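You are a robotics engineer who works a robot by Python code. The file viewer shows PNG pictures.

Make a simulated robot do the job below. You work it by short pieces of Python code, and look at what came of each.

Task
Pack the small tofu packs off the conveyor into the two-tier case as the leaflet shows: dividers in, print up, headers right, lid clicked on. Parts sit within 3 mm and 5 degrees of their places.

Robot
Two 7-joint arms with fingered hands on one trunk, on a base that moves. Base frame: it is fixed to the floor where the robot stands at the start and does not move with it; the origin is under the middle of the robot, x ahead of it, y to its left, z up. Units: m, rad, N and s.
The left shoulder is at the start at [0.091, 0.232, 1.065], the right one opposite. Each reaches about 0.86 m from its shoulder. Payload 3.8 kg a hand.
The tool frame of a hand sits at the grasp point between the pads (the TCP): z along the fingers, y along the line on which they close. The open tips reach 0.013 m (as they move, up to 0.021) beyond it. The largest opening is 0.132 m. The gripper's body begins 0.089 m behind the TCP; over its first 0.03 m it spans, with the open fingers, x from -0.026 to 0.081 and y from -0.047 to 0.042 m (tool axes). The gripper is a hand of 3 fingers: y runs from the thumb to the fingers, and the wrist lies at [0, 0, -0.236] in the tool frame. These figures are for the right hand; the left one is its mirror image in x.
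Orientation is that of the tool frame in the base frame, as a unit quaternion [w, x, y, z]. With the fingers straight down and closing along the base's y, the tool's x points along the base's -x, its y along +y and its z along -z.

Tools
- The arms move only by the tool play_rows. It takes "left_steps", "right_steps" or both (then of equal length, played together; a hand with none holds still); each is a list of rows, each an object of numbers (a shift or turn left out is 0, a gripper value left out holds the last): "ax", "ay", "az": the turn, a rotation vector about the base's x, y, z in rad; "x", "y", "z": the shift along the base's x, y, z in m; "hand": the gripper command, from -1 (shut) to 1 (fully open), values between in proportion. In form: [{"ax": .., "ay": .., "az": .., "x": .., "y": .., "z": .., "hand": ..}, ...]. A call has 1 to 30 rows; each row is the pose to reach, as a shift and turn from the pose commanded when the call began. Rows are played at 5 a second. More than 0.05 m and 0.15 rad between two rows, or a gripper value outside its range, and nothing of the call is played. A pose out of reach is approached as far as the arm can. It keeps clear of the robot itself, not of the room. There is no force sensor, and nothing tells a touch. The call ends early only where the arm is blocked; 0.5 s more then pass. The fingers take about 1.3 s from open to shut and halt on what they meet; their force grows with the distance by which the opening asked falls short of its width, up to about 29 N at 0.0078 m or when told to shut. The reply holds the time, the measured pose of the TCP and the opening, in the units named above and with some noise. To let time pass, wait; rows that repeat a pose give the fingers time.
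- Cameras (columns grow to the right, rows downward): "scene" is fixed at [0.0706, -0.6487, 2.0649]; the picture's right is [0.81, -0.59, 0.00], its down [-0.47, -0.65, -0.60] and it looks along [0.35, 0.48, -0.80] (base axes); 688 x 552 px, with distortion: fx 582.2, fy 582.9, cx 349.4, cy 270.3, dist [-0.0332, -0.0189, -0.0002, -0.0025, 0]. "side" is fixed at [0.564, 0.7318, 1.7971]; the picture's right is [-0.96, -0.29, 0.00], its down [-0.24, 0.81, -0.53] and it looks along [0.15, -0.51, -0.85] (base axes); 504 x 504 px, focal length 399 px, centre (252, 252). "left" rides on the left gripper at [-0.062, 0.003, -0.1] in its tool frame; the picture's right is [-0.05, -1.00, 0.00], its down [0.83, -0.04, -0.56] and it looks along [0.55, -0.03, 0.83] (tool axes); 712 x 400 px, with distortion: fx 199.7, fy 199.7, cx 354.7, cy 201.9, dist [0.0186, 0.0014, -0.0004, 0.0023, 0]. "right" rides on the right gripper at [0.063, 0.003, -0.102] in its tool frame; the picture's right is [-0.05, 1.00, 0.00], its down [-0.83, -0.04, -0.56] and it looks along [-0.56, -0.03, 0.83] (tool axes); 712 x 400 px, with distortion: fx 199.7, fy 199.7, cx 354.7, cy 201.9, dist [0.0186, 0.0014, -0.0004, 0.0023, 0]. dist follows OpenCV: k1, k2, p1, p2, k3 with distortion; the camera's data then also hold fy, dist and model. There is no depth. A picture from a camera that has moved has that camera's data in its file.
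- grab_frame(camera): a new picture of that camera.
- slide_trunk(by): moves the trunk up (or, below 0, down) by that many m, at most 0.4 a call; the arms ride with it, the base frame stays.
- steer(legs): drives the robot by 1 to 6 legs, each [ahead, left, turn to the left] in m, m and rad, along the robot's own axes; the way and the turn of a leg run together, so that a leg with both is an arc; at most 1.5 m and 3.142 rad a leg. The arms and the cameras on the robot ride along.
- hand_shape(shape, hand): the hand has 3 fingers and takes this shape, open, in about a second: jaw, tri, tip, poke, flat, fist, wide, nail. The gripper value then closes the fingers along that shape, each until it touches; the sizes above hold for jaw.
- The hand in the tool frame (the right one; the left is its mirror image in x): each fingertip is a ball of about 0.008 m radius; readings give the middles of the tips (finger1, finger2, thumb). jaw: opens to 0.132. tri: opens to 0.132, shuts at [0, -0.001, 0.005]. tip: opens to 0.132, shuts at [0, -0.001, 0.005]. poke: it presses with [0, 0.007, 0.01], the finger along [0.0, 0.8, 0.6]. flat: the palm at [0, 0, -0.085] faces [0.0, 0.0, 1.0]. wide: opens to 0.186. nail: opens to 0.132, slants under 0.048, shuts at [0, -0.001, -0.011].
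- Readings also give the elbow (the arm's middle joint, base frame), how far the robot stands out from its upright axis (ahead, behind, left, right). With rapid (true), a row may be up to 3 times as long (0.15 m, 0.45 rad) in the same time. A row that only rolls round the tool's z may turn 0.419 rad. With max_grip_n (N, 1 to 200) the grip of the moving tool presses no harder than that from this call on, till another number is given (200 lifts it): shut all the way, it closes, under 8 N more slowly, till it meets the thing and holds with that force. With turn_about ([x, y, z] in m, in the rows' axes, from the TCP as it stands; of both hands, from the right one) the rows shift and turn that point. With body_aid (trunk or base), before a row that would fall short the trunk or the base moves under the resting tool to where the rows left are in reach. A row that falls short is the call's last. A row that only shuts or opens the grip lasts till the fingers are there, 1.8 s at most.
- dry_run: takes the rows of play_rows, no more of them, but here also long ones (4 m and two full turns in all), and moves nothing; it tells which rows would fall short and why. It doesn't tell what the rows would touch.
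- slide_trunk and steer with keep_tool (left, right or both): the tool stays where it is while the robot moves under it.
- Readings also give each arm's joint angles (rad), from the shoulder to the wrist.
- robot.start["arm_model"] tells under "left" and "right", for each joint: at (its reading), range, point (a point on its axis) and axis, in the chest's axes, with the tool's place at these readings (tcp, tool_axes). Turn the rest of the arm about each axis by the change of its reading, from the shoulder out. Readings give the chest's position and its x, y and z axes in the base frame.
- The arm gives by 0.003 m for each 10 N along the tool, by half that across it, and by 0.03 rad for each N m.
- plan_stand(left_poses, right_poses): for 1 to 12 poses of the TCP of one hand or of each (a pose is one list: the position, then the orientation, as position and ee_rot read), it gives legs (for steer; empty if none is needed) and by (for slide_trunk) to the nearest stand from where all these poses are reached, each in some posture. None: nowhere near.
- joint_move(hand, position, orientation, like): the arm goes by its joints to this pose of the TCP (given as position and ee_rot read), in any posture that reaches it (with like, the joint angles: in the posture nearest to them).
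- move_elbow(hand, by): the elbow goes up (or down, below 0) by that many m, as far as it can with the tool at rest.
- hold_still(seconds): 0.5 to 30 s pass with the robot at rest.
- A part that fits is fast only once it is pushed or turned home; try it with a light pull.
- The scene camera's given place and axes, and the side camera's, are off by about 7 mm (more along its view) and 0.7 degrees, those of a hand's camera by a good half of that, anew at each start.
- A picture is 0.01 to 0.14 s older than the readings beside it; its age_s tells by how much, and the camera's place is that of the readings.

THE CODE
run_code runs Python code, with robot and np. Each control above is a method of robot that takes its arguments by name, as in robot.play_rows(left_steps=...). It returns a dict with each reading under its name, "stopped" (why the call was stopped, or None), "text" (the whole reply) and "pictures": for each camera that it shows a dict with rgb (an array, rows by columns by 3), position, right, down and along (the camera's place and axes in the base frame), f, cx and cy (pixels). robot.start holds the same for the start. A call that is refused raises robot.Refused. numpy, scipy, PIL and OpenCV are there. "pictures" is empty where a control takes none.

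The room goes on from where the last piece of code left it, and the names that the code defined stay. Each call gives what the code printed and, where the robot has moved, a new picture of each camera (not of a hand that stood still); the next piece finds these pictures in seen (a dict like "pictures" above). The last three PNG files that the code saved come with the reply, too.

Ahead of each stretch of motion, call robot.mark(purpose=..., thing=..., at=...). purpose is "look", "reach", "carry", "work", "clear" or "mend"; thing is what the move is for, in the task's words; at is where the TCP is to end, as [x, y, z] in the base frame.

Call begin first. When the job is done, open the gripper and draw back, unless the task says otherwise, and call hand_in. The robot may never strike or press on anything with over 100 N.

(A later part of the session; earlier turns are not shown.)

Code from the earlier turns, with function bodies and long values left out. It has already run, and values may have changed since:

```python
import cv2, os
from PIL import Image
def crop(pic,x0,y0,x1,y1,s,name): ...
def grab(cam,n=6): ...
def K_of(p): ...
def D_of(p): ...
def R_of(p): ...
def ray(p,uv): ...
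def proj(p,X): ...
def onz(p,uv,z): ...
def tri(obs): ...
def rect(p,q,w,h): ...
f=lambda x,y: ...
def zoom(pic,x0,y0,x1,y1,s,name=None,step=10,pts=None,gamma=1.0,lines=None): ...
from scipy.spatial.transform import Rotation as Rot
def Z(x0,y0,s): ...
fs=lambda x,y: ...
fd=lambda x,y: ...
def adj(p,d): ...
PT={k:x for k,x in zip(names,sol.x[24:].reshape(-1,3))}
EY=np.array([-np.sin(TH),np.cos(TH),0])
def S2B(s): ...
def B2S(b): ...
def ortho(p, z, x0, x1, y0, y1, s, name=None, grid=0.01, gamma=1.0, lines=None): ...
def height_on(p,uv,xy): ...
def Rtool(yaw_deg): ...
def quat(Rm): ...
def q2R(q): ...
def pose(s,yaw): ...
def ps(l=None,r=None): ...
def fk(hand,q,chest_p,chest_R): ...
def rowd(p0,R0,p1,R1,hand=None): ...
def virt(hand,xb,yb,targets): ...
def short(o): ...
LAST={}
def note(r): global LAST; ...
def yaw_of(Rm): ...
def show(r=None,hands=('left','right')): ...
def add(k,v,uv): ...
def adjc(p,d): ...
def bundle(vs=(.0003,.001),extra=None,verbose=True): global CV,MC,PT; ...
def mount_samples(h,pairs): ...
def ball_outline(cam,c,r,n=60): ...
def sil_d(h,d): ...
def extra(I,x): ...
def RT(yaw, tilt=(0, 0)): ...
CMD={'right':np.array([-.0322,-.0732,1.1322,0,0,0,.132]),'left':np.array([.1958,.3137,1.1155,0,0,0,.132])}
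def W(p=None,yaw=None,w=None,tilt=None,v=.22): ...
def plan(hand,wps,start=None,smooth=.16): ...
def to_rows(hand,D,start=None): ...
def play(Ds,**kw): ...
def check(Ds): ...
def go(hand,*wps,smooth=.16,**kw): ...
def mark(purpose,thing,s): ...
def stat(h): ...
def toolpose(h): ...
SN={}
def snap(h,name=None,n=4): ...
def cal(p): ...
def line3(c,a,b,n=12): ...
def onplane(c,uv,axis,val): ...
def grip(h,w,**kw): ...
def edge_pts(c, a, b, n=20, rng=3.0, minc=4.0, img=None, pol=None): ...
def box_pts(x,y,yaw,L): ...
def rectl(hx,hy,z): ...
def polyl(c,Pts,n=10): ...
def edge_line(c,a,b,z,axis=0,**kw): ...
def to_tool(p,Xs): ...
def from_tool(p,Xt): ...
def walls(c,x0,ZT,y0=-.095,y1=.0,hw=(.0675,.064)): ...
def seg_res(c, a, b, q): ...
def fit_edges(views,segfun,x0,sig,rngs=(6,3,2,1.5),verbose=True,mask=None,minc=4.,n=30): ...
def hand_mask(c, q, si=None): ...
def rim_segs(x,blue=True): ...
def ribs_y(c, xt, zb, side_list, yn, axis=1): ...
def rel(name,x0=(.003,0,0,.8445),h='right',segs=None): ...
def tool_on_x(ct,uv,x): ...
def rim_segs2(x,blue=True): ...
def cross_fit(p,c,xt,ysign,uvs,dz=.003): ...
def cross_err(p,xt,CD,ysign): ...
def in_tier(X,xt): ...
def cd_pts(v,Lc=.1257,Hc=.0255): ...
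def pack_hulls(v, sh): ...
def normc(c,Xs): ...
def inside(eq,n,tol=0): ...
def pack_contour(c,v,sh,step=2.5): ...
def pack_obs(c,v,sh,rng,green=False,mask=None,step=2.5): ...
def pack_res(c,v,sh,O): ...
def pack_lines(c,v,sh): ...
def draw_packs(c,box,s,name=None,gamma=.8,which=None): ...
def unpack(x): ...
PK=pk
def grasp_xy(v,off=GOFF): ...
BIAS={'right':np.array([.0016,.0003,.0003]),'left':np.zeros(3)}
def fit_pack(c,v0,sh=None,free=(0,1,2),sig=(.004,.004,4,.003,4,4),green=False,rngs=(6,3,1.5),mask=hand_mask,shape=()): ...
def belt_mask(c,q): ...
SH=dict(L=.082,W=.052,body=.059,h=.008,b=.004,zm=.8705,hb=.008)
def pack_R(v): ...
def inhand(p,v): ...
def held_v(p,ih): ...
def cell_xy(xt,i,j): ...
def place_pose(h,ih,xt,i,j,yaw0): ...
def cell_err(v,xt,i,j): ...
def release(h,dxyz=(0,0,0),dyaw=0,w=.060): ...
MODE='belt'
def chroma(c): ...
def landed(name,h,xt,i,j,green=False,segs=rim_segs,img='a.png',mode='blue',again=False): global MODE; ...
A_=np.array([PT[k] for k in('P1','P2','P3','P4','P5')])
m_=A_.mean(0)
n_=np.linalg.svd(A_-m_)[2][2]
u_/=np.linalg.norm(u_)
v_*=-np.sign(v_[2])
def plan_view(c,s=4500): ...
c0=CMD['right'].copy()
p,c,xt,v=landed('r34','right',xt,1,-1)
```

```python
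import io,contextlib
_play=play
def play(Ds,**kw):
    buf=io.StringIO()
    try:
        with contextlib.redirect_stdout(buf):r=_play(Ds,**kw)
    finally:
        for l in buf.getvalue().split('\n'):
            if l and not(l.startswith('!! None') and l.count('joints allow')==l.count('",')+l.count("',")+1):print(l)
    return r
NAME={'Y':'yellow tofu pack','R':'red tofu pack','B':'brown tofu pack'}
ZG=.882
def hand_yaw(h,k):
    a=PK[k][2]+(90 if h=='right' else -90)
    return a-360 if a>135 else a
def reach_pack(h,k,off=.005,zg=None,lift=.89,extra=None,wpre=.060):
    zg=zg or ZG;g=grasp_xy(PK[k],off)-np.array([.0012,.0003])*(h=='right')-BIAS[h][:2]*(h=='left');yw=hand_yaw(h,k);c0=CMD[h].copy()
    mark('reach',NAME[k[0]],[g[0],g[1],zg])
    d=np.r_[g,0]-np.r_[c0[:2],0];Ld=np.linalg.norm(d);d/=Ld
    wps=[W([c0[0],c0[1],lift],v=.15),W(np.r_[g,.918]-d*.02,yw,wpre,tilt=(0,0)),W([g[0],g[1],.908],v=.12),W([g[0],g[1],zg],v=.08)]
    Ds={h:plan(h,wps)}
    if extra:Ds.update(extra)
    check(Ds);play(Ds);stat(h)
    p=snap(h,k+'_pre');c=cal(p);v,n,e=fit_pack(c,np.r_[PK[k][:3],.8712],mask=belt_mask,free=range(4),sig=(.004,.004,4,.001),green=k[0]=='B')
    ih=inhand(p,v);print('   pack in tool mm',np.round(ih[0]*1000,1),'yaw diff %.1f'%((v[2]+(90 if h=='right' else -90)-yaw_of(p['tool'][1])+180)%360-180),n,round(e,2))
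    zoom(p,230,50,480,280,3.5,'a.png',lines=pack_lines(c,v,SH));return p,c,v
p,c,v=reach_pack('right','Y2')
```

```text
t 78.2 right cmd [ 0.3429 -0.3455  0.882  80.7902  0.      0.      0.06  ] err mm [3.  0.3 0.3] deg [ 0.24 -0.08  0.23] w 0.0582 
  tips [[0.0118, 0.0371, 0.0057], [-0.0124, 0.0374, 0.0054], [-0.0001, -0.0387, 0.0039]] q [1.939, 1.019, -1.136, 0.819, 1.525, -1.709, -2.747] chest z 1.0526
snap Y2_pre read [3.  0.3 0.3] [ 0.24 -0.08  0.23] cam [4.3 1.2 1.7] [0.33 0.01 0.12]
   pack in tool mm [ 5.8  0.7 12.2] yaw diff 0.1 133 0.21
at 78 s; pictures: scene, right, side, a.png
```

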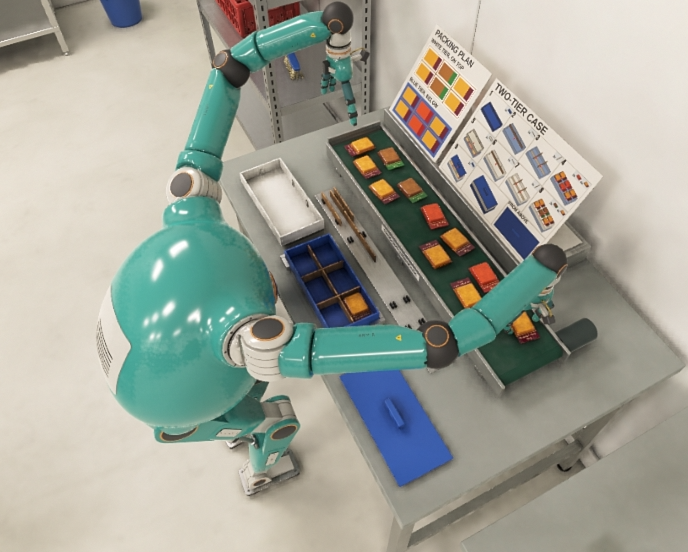

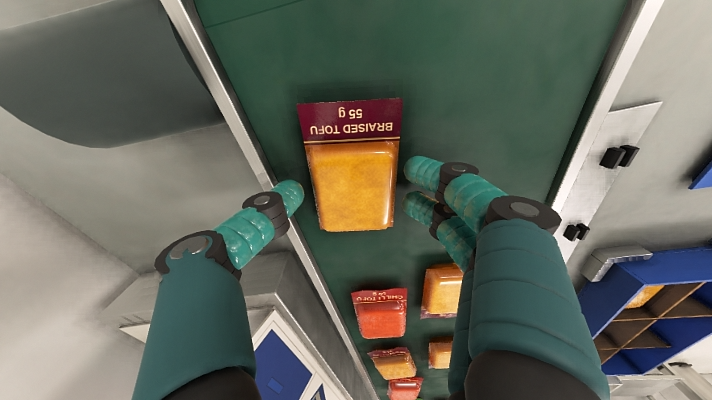

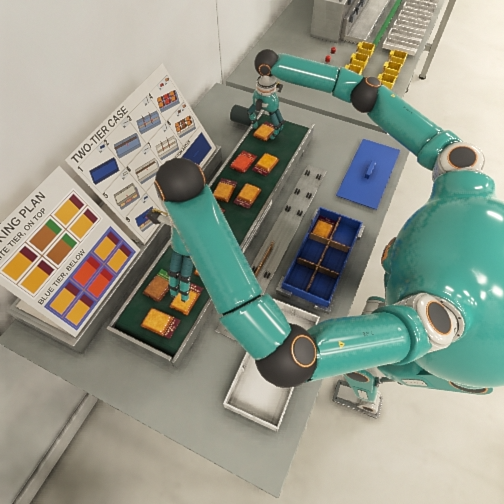

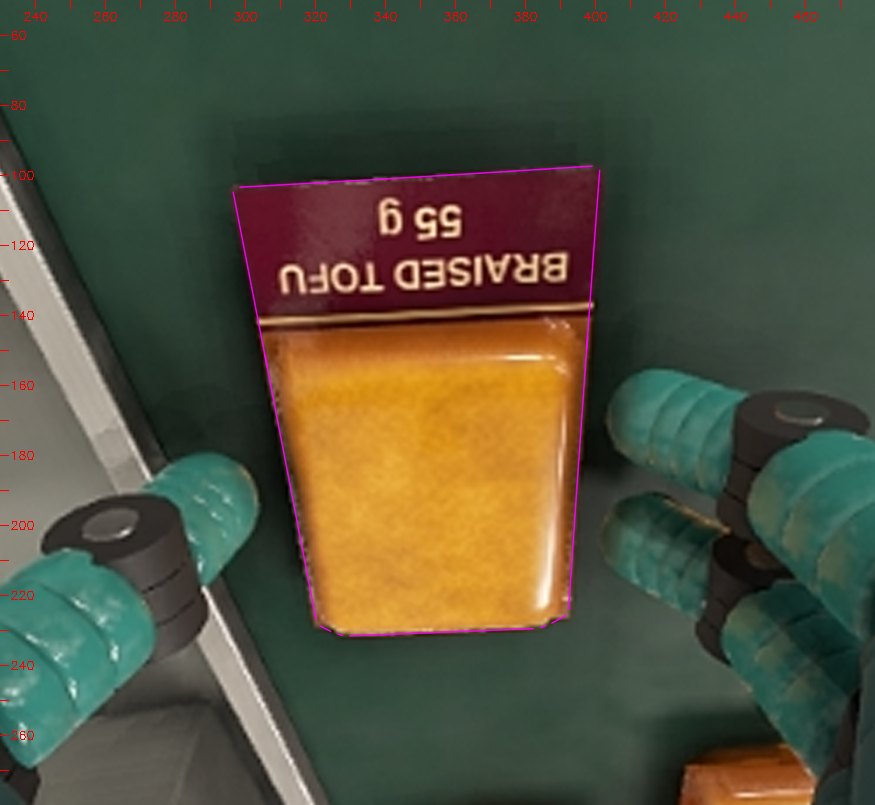

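```python
def close_pack(h,k,p,v,zt=.0092):
    ih=inhand(p,v);D=CMD[h].copy();d=RT(D[3])@np.array([0,ih[0][1]+.0005,ih[0][2]-zt])
    if np.abs(d).max()>.0012:
        D[:3]+=d;E=D.copy();E[6]=.030;play({h:np.array([D,D,E])},max_grip_n=8)
    else:grip(h,.030,max_grip_n=8)
    stat(h);p=snap(h,k+'_held');c=cal(p)
    v,n,e=fit_pack(c,np.r_[v,0,0],mask=belt_mask,free=range(6),sig=(.003,.003,3,.002,3,3),green=k[0]=='B');ih=inhand(p,v)
    print('   held: in tool mm',np.round(ih[0]*1000,1),'tilt',np.round(v[4:],1),n,round(e,2));zoom(p,230,50,480,280,3.5,'a.png',lines=pack_lines(c,v,SH));return ih
IH=close_pack('right','Y2',p,v)
```

```text
t 79.7 right cmd [ 0.3417 -0.3453  0.879  80.7902  0.      0.      0.03  ] err mm [ 2.1  0.  -0.3] deg [ 0.24 -0.08  0.23] w 0.0464 
  tips [[0.0123, 0.0309, 0.005], [-0.0127, 0.032, 0.0046], [-0.0006, -0.0322, 0.004]] q [1.929, 1.026, -1.134, 0.838, 1.525, -1.703, -2.738] chest z 1.0526
snap Y2_held read [ 2.1  0.  -0.3] [ 0.24 -0.08  0.23] cam [3.5 0.3 0.9] [ 0.33 -0.02  0.18]
   held: in tool mm [5.3 0.5 7.6] tilt [-0.7 -0.9] 127 0.1
at 80 s; pictures: scene, right, side, a.png
```

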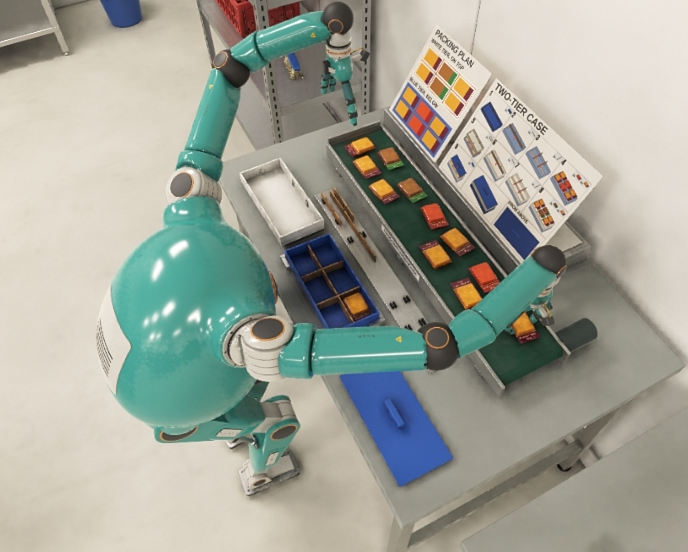

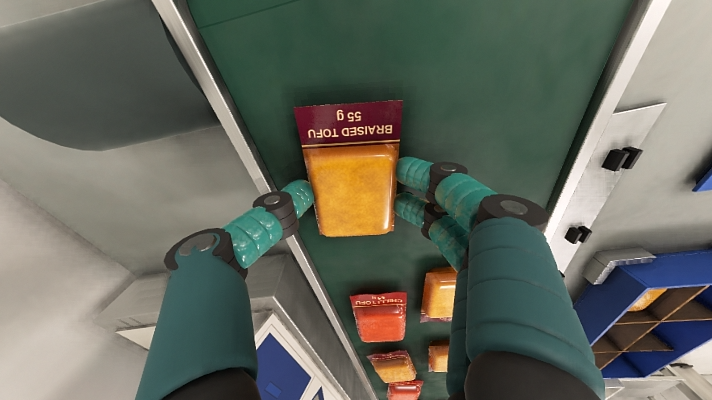

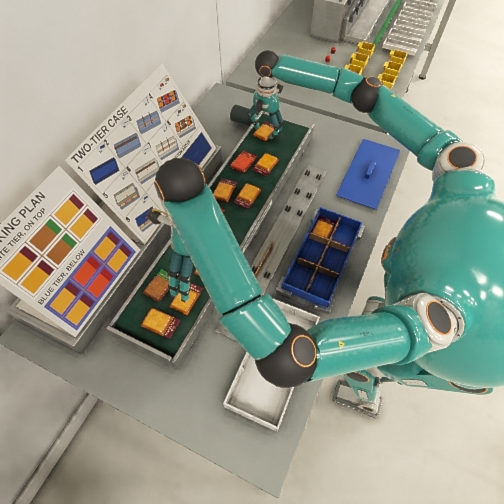

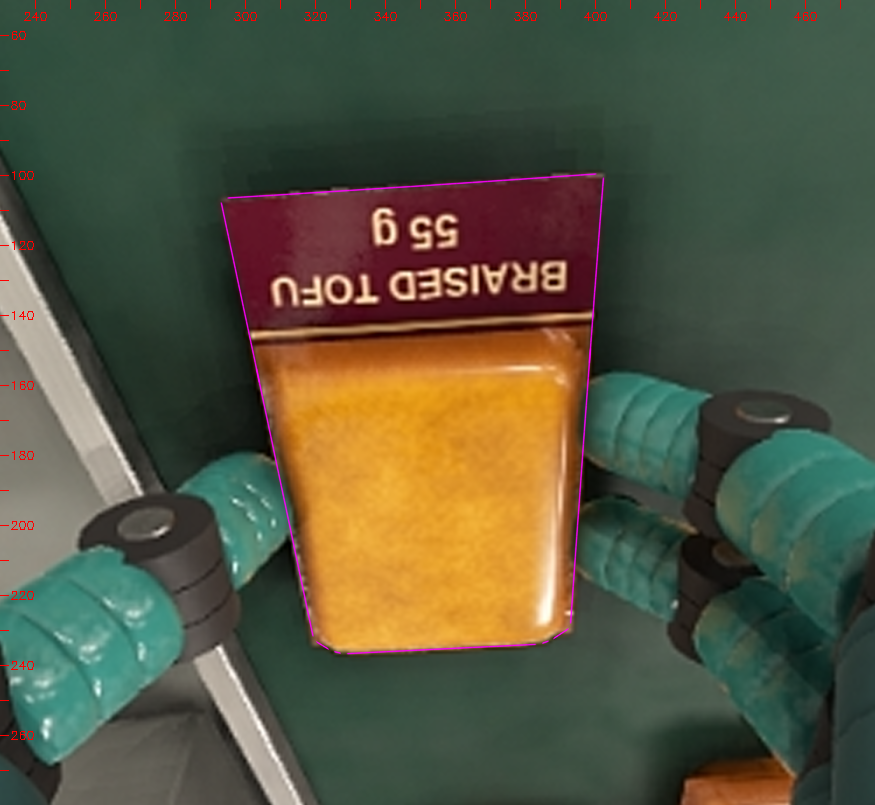

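```python
def carry_pack(h,k,ih,xt0,i,j,aim=(0,0),segs=rim_segs,mode='blue',ztrav=None,extra=None,zoff=.0003):
    global MODE
    tp,yw=place_pose(h,ih,xt0,i,j,90 if h=='right' else -90);tp[:2]+=aim;tp[2]+=zoff-.0012
    mark('carry',NAME[k[0]],tp);c0=CMD[h].copy();zt=ztrav or max(.912,tp[2]+.03)
    d=tp-c0[:3];d[2]=0;d/=np.linalg.norm(d)
    Ds={h:plan(h,[W([c0[0],c0[1],zt],v=.1),W(np.r_[tp[:2],zt]-d*.025,yw),W([tp[0],tp[1],tp[2]+.025],v=.15),W(tp,v=.07)])}
    if extra:Ds.update(extra)
    check(Ds);play(Ds);stat(h)
    p,c,xt=rel(k+'_over',xt0,h=h,segs=segs);MODE=mode
    v,n,e=fit_pack(c,held_v(p,ih),free=range(6),sig=(.002,.002,2,.002,3,3),green=k[0]=='B',rngs=(4,2,1.5));MODE='belt'
    cell_err(held_v(p,ih),xt,i,j);d,a=cell_err(v,xt,i,j)
    zoom(p,200,20,560,330,3,'a.png',gamma=.75,lines=pack_lines(c,v,SH)+sum([polyl(c,[a_,b_],40) for a_,b_,_ in segs(xt)],[]))
    return p,xt,d,a
XB=np.array([.0028,.001,-.28,.8432])
p,xt,d,a=carry_pack('right','Y2',IH,XB,-1,-1,aim=(0,-.0005))
```

```text
t 83.4 right cmd [-0.0312 -0.0893  0.8563 89.424   0.      0.      0.03  ] err mm [2.4 0.6 0. ] deg [-0.09  0.07 -0.24] w 0.0461 
  tips [[0.0123, 0.0309, 0.005], [-0.0125, 0.0311, 0.005], [-0.0006, -0.0322, 0.004]] q [2.004, 0.995, -1.166, 2.503, 1.74, -1.581, -1.161] chest z 1.0458
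snap Y2_over read [2.4 0.6 0. ] [-0.09  0.07 -0.24] cam [0.9 0.7 0.7] [ 0.02  0.08 -0.34]
   rim [ 0.0026  0.0014 -0.1654  0.8429]  TCP above rim mm 13.71
   pack offset mm x 0.0 y -0.5, seam z 6.1, yaw -0.4 [-0.6 -1.2]
   pack offset mm x 0.5 y -0.5, seam z 6.7, yaw -0.3 [-0.2 -2.3]
at 83 s; pictures: scene, right, side, a.png
```

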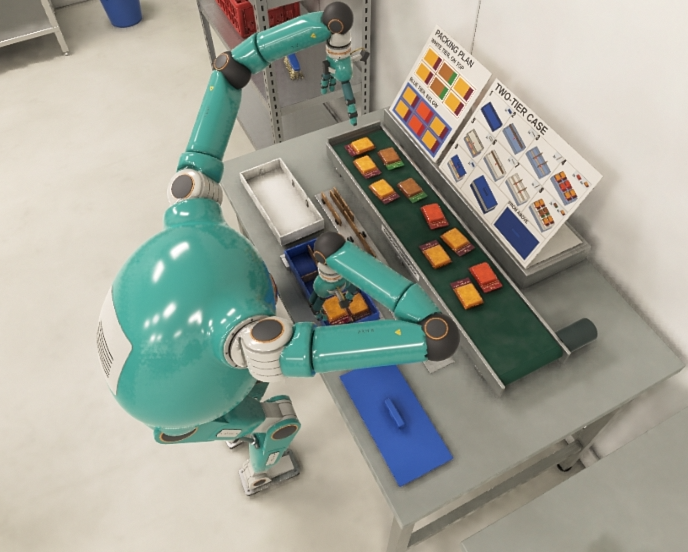

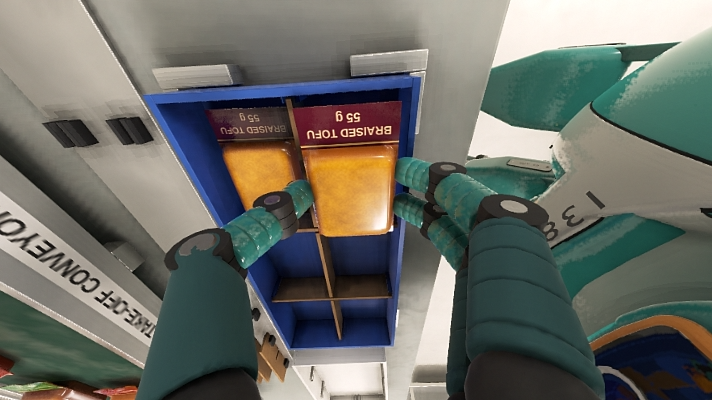

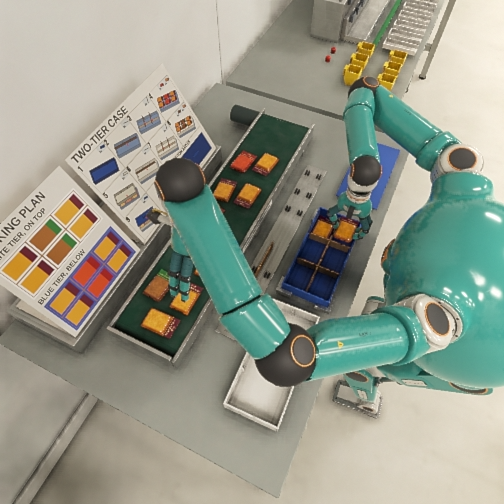

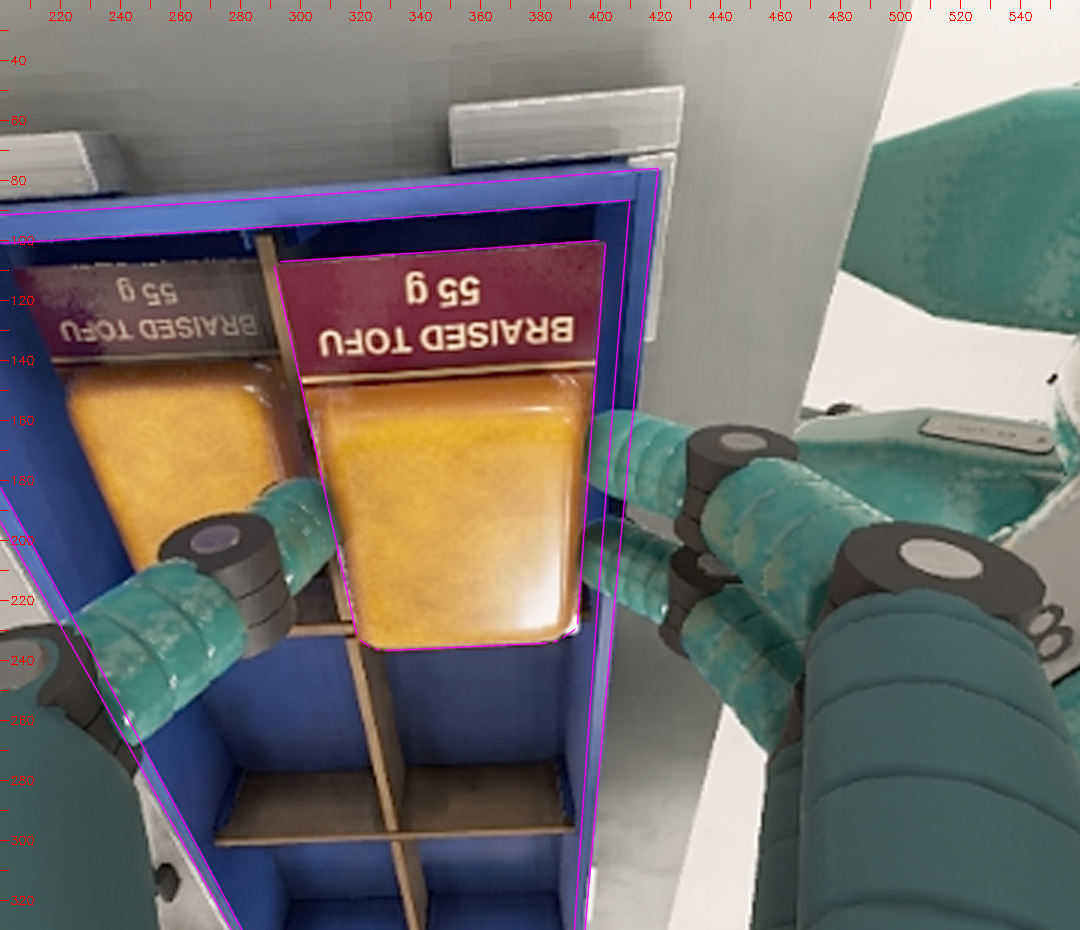

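```python
release('right',w=.068);stat('right')
p,c,xt,v=landed('Y2_in','right',xt,-1,-1)
```

```text
t 84.8 right cmd [-0.0312 -0.0893  0.8563 89.424   0.      0.      0.068 ] err mm [2.6 0.7 0.4] deg [ 0.    0.   -0.24] w 0.0673 
  tips [[0.0128, 0.042, 0.0054], [-0.0114, 0.0422, 0.0046], [0.0001, -0.0429, 0.0044]] q [2.004, 0.995, -1.166, 2.503, 1.74, -1.581, -1.162] chest z 1.0458
snap Y2_in read [2.6 0.7 0.4] [ 0.    0.   -0.24] cam [1.1 0.7 1.1] [ 0.04  0.06 -0.34]
   rim [ 0.0022  0.0013 -0.3051  0.8432]  TCP above rim mm 13.84
   n 94 res 0.15
   pack offset mm x 2.2 y -2.2, seam z -25.2, yaw 4.2 []
at 85 s; pictures: scene, right, side, a.png
```

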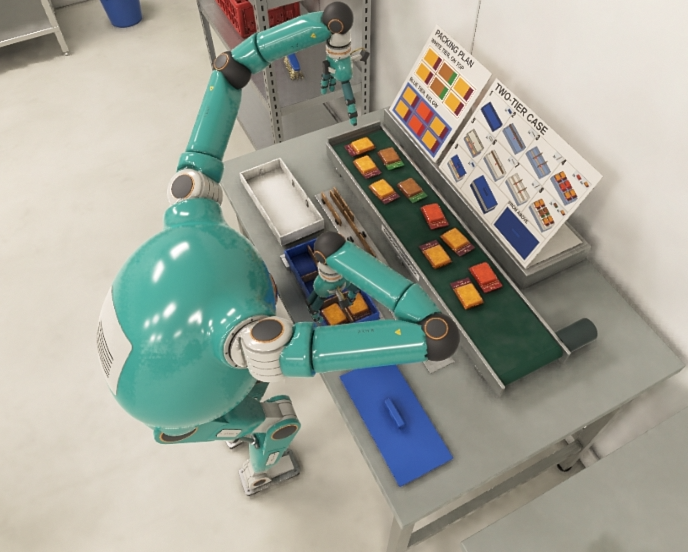

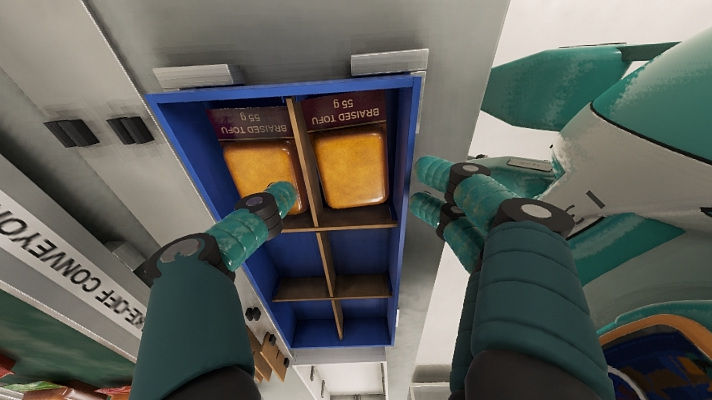

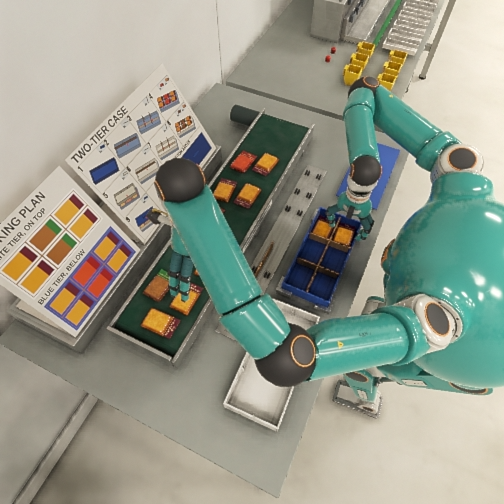

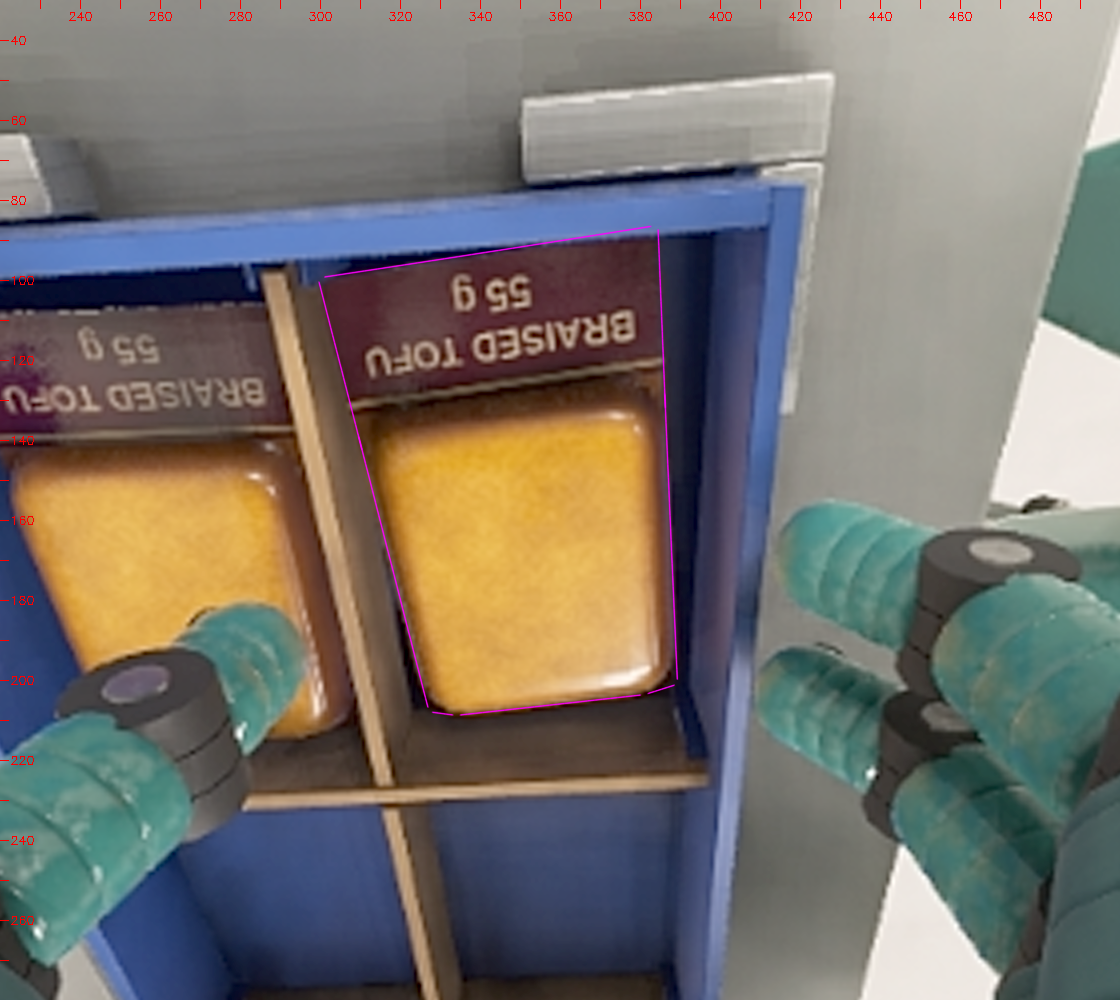

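```python
VY2=v.copy();XT2=xt.copy()
def thumb_at(h,Xs,yaw,tilt,w):
    return np.array(Xs)-RT(yaw,tilt)@np.array([0,-(w/2+.0085),.004])
def pk_pt(v,x,y,z=0): return np.r_[v[0],v[1],v[3]]+Rot.from_euler('z',v[2],degrees=True).apply([x,y,z])
ball=pk_pt(v,-.016,-.0305,.0095);print(ball)
off=B2S(p['tool'][0])-CMD['right'][:3];print(off)
tp=thumb_at('right',ball,90,(0,14),.03)-off;print(tp)
mark('mend','yellow tofu pack',tp)
go('right',W(tp+[0,0,.034],90,.03,tilt=(0,14),v=.1),W(tp,v=.05),smooth=.12);stat('right')
def look_in(name,h,xt,v0,i,j,green=False,segs=rim_segs,mode='blue',box=(200,60,480,290)):
    global MODE
    p,c,xt=rel(name,xt,h=h,segs=segs);MODE=mode
    v,n,e=fit_pack(c,np.r_[v0[:3],xt[3]-.0250],free=range(3),green=green,rngs=(4,2,1.5));MODE='belt';print('   n',n,'res %.2f'%e);cell_err(v,xt,i,j)
    b=from_tool(p,[LAST[h+'_fingertips'][2]])[0];print('   thumb in pack frame',np.round(Rot.from_euler('z',-v[2],degrees=True).apply(b-np.r_[v[:2],v[3]])*1000,1))
    zoom(p,*box,4.5,'a.png',gamma=.6,lines=pack_lines(c,v,SH));return p,c,xt,v
p,c,xt,v=look_in('Y2_m1','right',xt,VY2,-1,-1)
```

```text
[-0.0425 -0.1273  0.8276]
[0.0019 0.0007 0.0008]
[-0.0662 -0.128   0.8363]
t 86.9 right cmd [-0.0662 -0.128   0.8363 90.      0.     14.      0.03  ] err mm [1.  0.1 1.3] deg [ 0.13 -0.06 -0.  ] w 0.0304 
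  tips [[0.0117, 0.0235, 0.0063], [-0.0124, 0.0237, 0.0046], [0.0001, -0.022, 0.0028]] q [1.822, 1.138, -1.138, 2.512, 1.864, -1.536, -1.353] chest z 1.0493
snap Y2_m1 read [1.  0.1 1.3] [ 0.13 -0.06 -0.  ] cam [3.  0.3 2. ] [ 0.22 -0.06 -0.01]
   rim [ 0.0024  0.0017 -0.2666  0.8443]  TCP above rim mm -6.34
   n 44 res 0.09
   pack offset mm x 2.6 y -0.1, seam z -25.0, yaw 5.2 []
   thumb in pack frame [-18.4 -33.1  10.6]
at 87 s; pictures: scene, right, side, a.png
```

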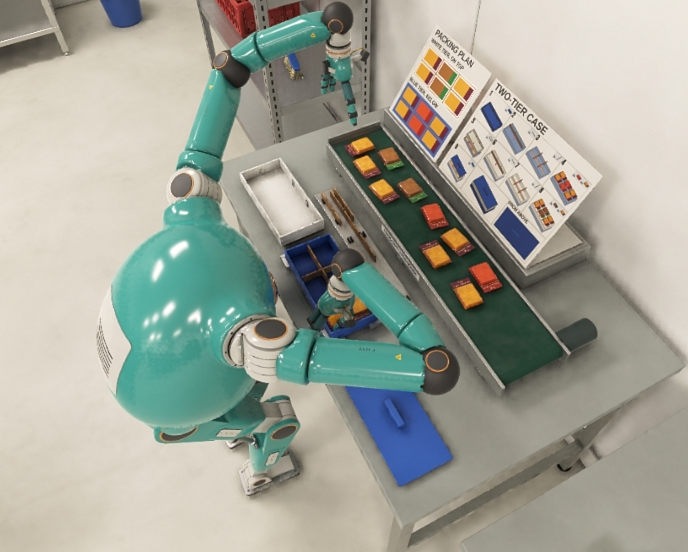

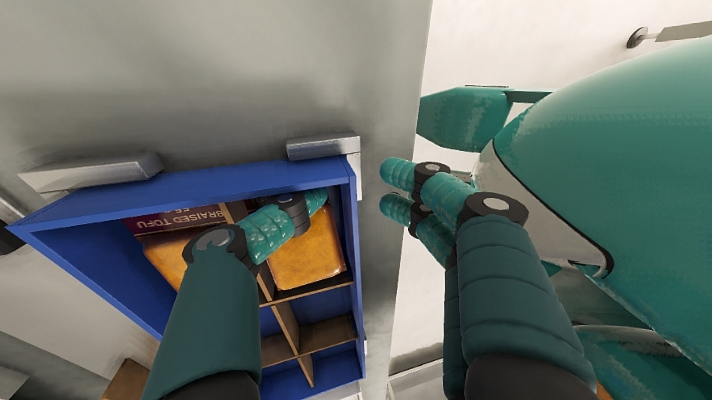

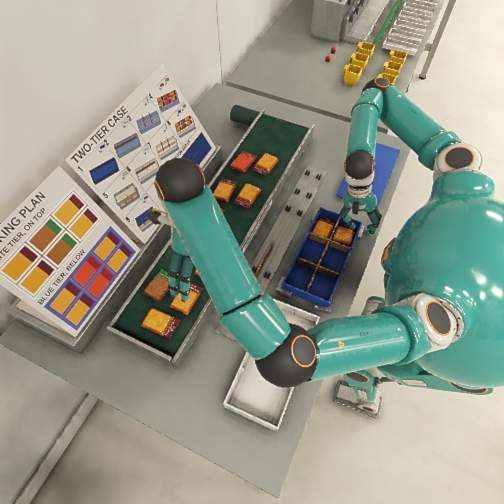

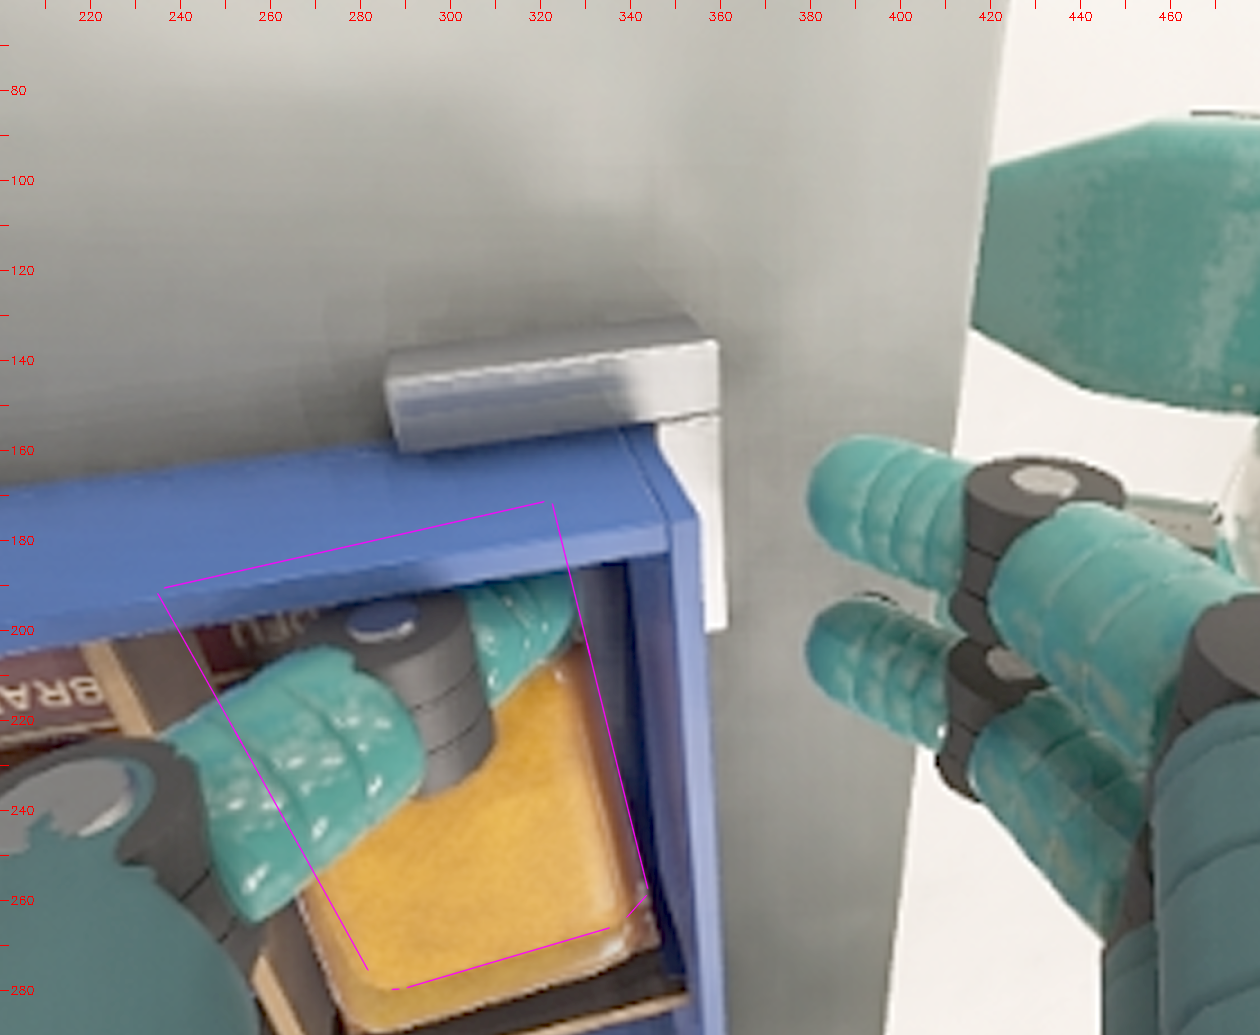

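```python
c0=CMD['right'].copy()
go('right',W(c0[:3]+[0,.0005,.0026],v=.02),W(c0[:3]+[0,.005,.0026],v=.015),smooth=.06);stat('right')
p,c,xt,v=look_in('Y2_m2','right',xt,VY2,-1,-1)
```

```text
t 88.3 right cmd [-0.0662 -0.123   0.8389 90.      0.     14.      0.03  ] err mm [1.2 0.6 1.3] deg [ 0.05 -0.15  0.01] w 0.0295 
  tips [[0.0117, 0.0235, 0.0063], [-0.0124, 0.0237, 0.0046], [0.0012, -0.0244, 0.0034]] q [1.822, 1.115, -1.119, 2.506, 1.871, -1.55, -1.333] chest z 1.0491
snap Y2_m2 read [1.2 0.6 1.3] [ 0.05 -0.15  0.01] cam [ 1.6 -0.5  1.5] [ 0.01 -0.01 -0.05]
   rim [ 0.0017  0.0026 -0.3787  0.8431]  TCP above rim mm -2.74
   n 50 res 0.15
   pack offset mm x 3.2 y -0.9, seam z -25.0, yaw 4.5 []
   thumb in pack frame [-15.9 -29.9  13.1]
at 88 s; pictures: scene, right, side, a.png
```

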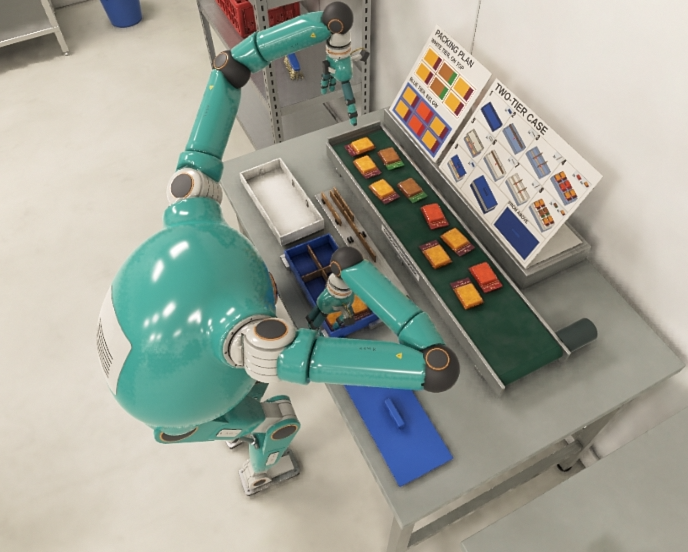

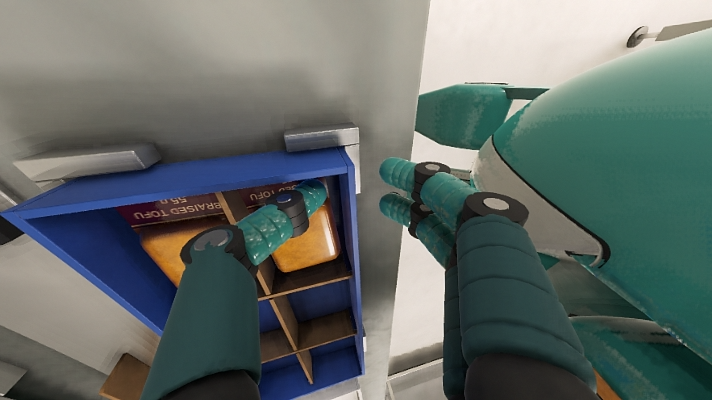

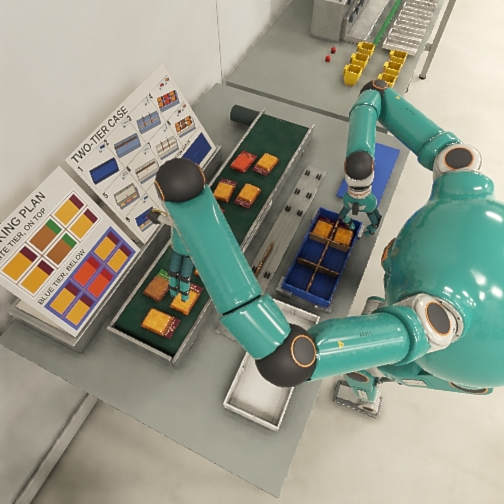

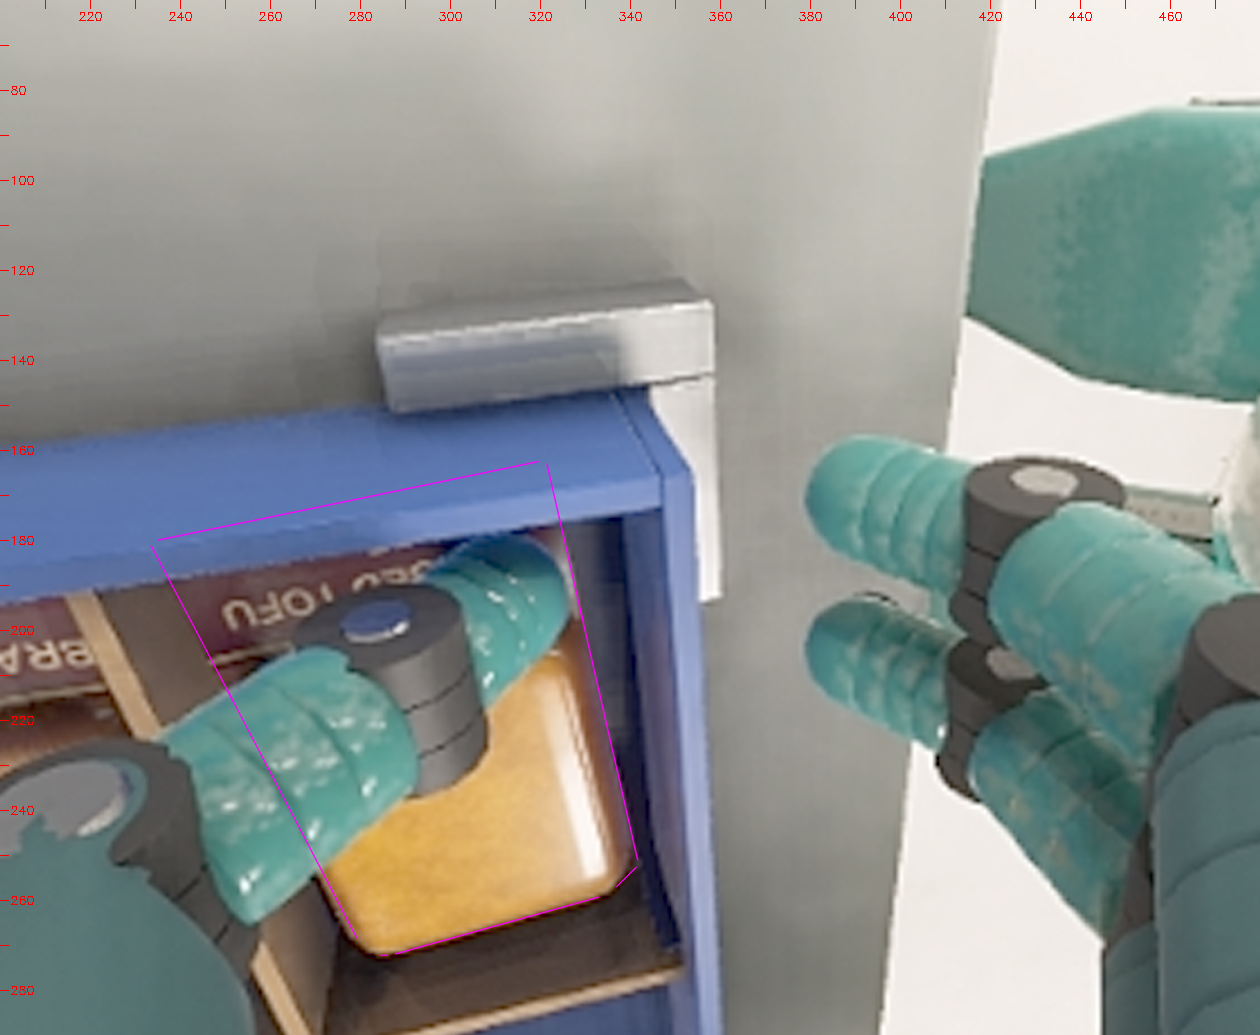

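```python
c0=CMD['right'].copy()
go('right',W(c0[:3]+[0,.0045,-.0004],v=.02),W(c0[:3]+[-.002,.0072,-.0004],v=.01),smooth=.06);stat('right')
p,c,xt,v=look_in('Y2_m3','right',xt,v,-1,-1)
```

```text
t 89.4 right cmd [-0.0682 -0.1158  0.8385 90.      0.     14.      0.03  ] err mm [ 2.4 -0.5 -0.1] deg [ 0.2  -0.13 -0.1 ] w 0.0297 
  tips [[0.0117, 0.0235, 0.0063], [-0.0124, 0.0237, 0.0046], [0.0012, -0.0244, 0.0034]] q [1.831, 1.082, -1.126, 2.498, 1.866, -1.55, -1.307] chest z 1.0491
snap Y2_m3 read [ 2.4 -0.5 -0.1] [ 0.2  -0.13 -0.1 ] cam [ 2.7 -0.7  1. ] [ 0.07 -0.14 -0.15]
   rim [ 0.0028  0.0008 -0.3262  0.8435]  TCP above rim mm -4.56
   n 46 res 0.11
   pack offset mm x 2.8 y 2.4, seam z -25.0, yaw 2.5 []
   thumb in pack frame [-16.4 -25.3  11.3]
at 89 s; pictures: scene, right, side, a.png
```

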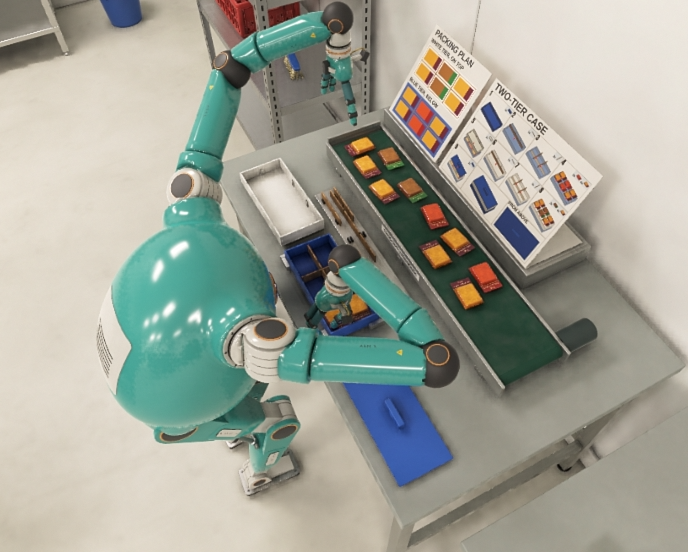

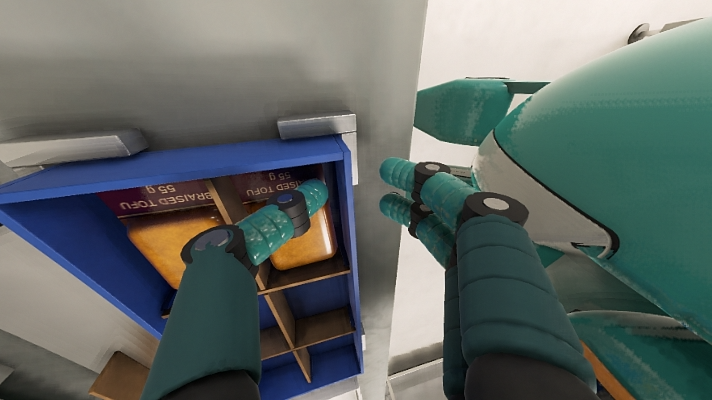

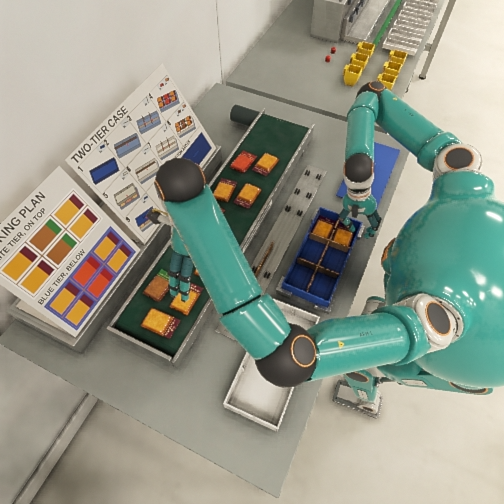

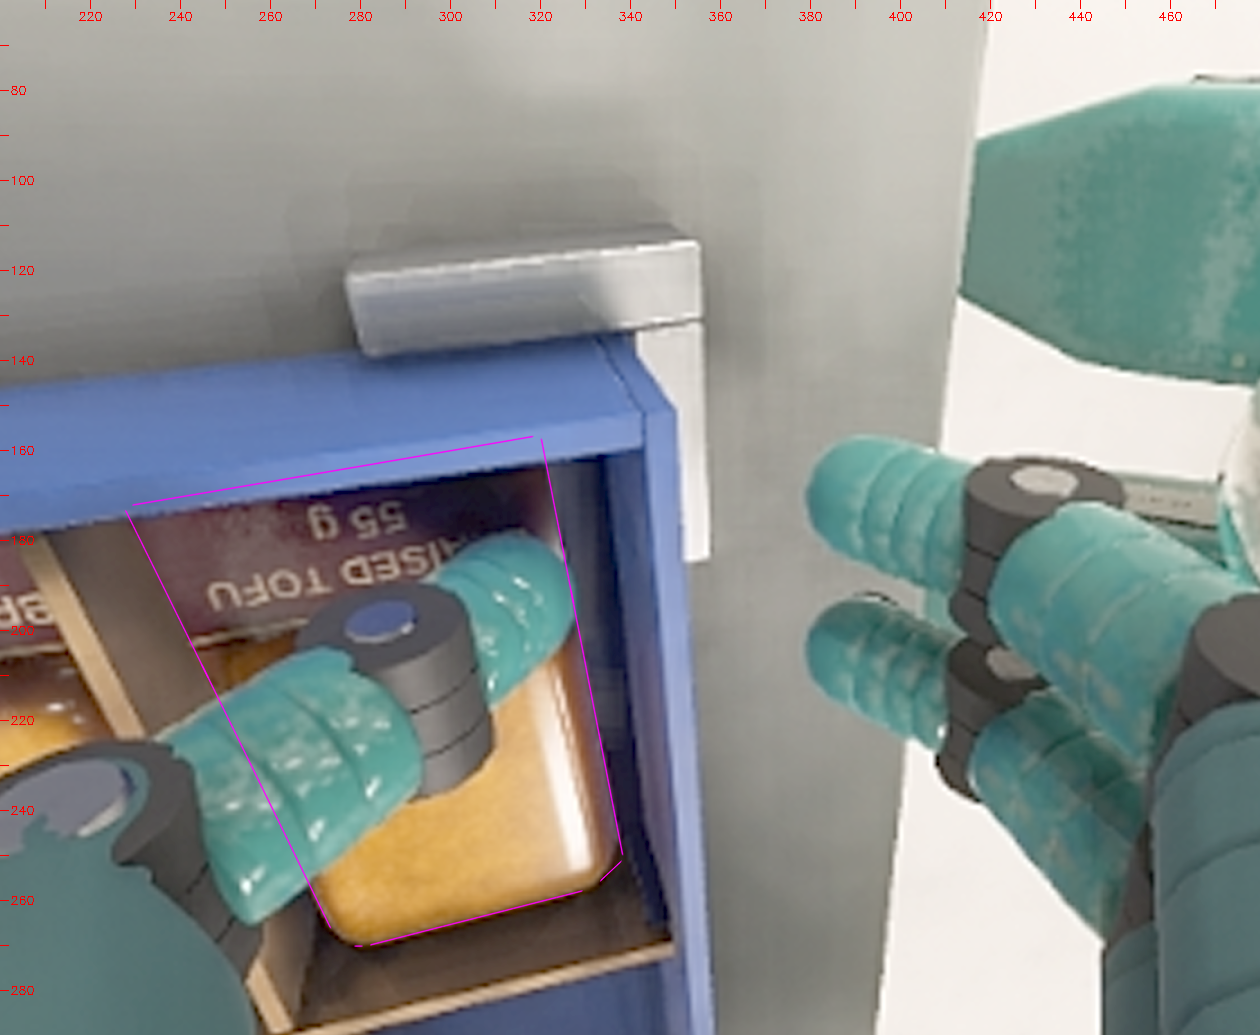

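```python
def xt_of(name,x0=XB,segs=rim_segs):
    return fit_edges([cal(SN[name])],segs,x0,[.003,.003,.5,.003],mask=hand_mask,verbose=False)
zq=Z(200,60,4.5)
for nm,uvs in(('Y2_in',[Z(220,30,4)(350,407),Z(220,30,4)(661,362)]),('Y2_m2',[zq(211,662),zq(262,651)]),('Y2_m3',[zq(190,645),zq(290,625)])):
    x_=xt_of(nm);print(nm,in_tier(onplane(cal(SN[nm]),uvs,2,x_[3]-.025),x_)[:,:2]-[-32.5,-95])
Image.fromarray(np.hstack([zoom(SN[k],215,150,355,290,5,gamma=.5) for k in('Y2_m2','Y2_m3')])).save('a.png')
```

```text
Y2_in [[ 29.7869 -21.9745]
 [-21.7899 -25.8595]]
Y2_m2 [[ 30.9802 -20.542 ]
 [ 24.0527 -20.993 ]]
Y2_m3 [[ 29.9056 -16.5269]
 [ 16.7286 -17.1682]]
at 89 s; pictures: a.png
```

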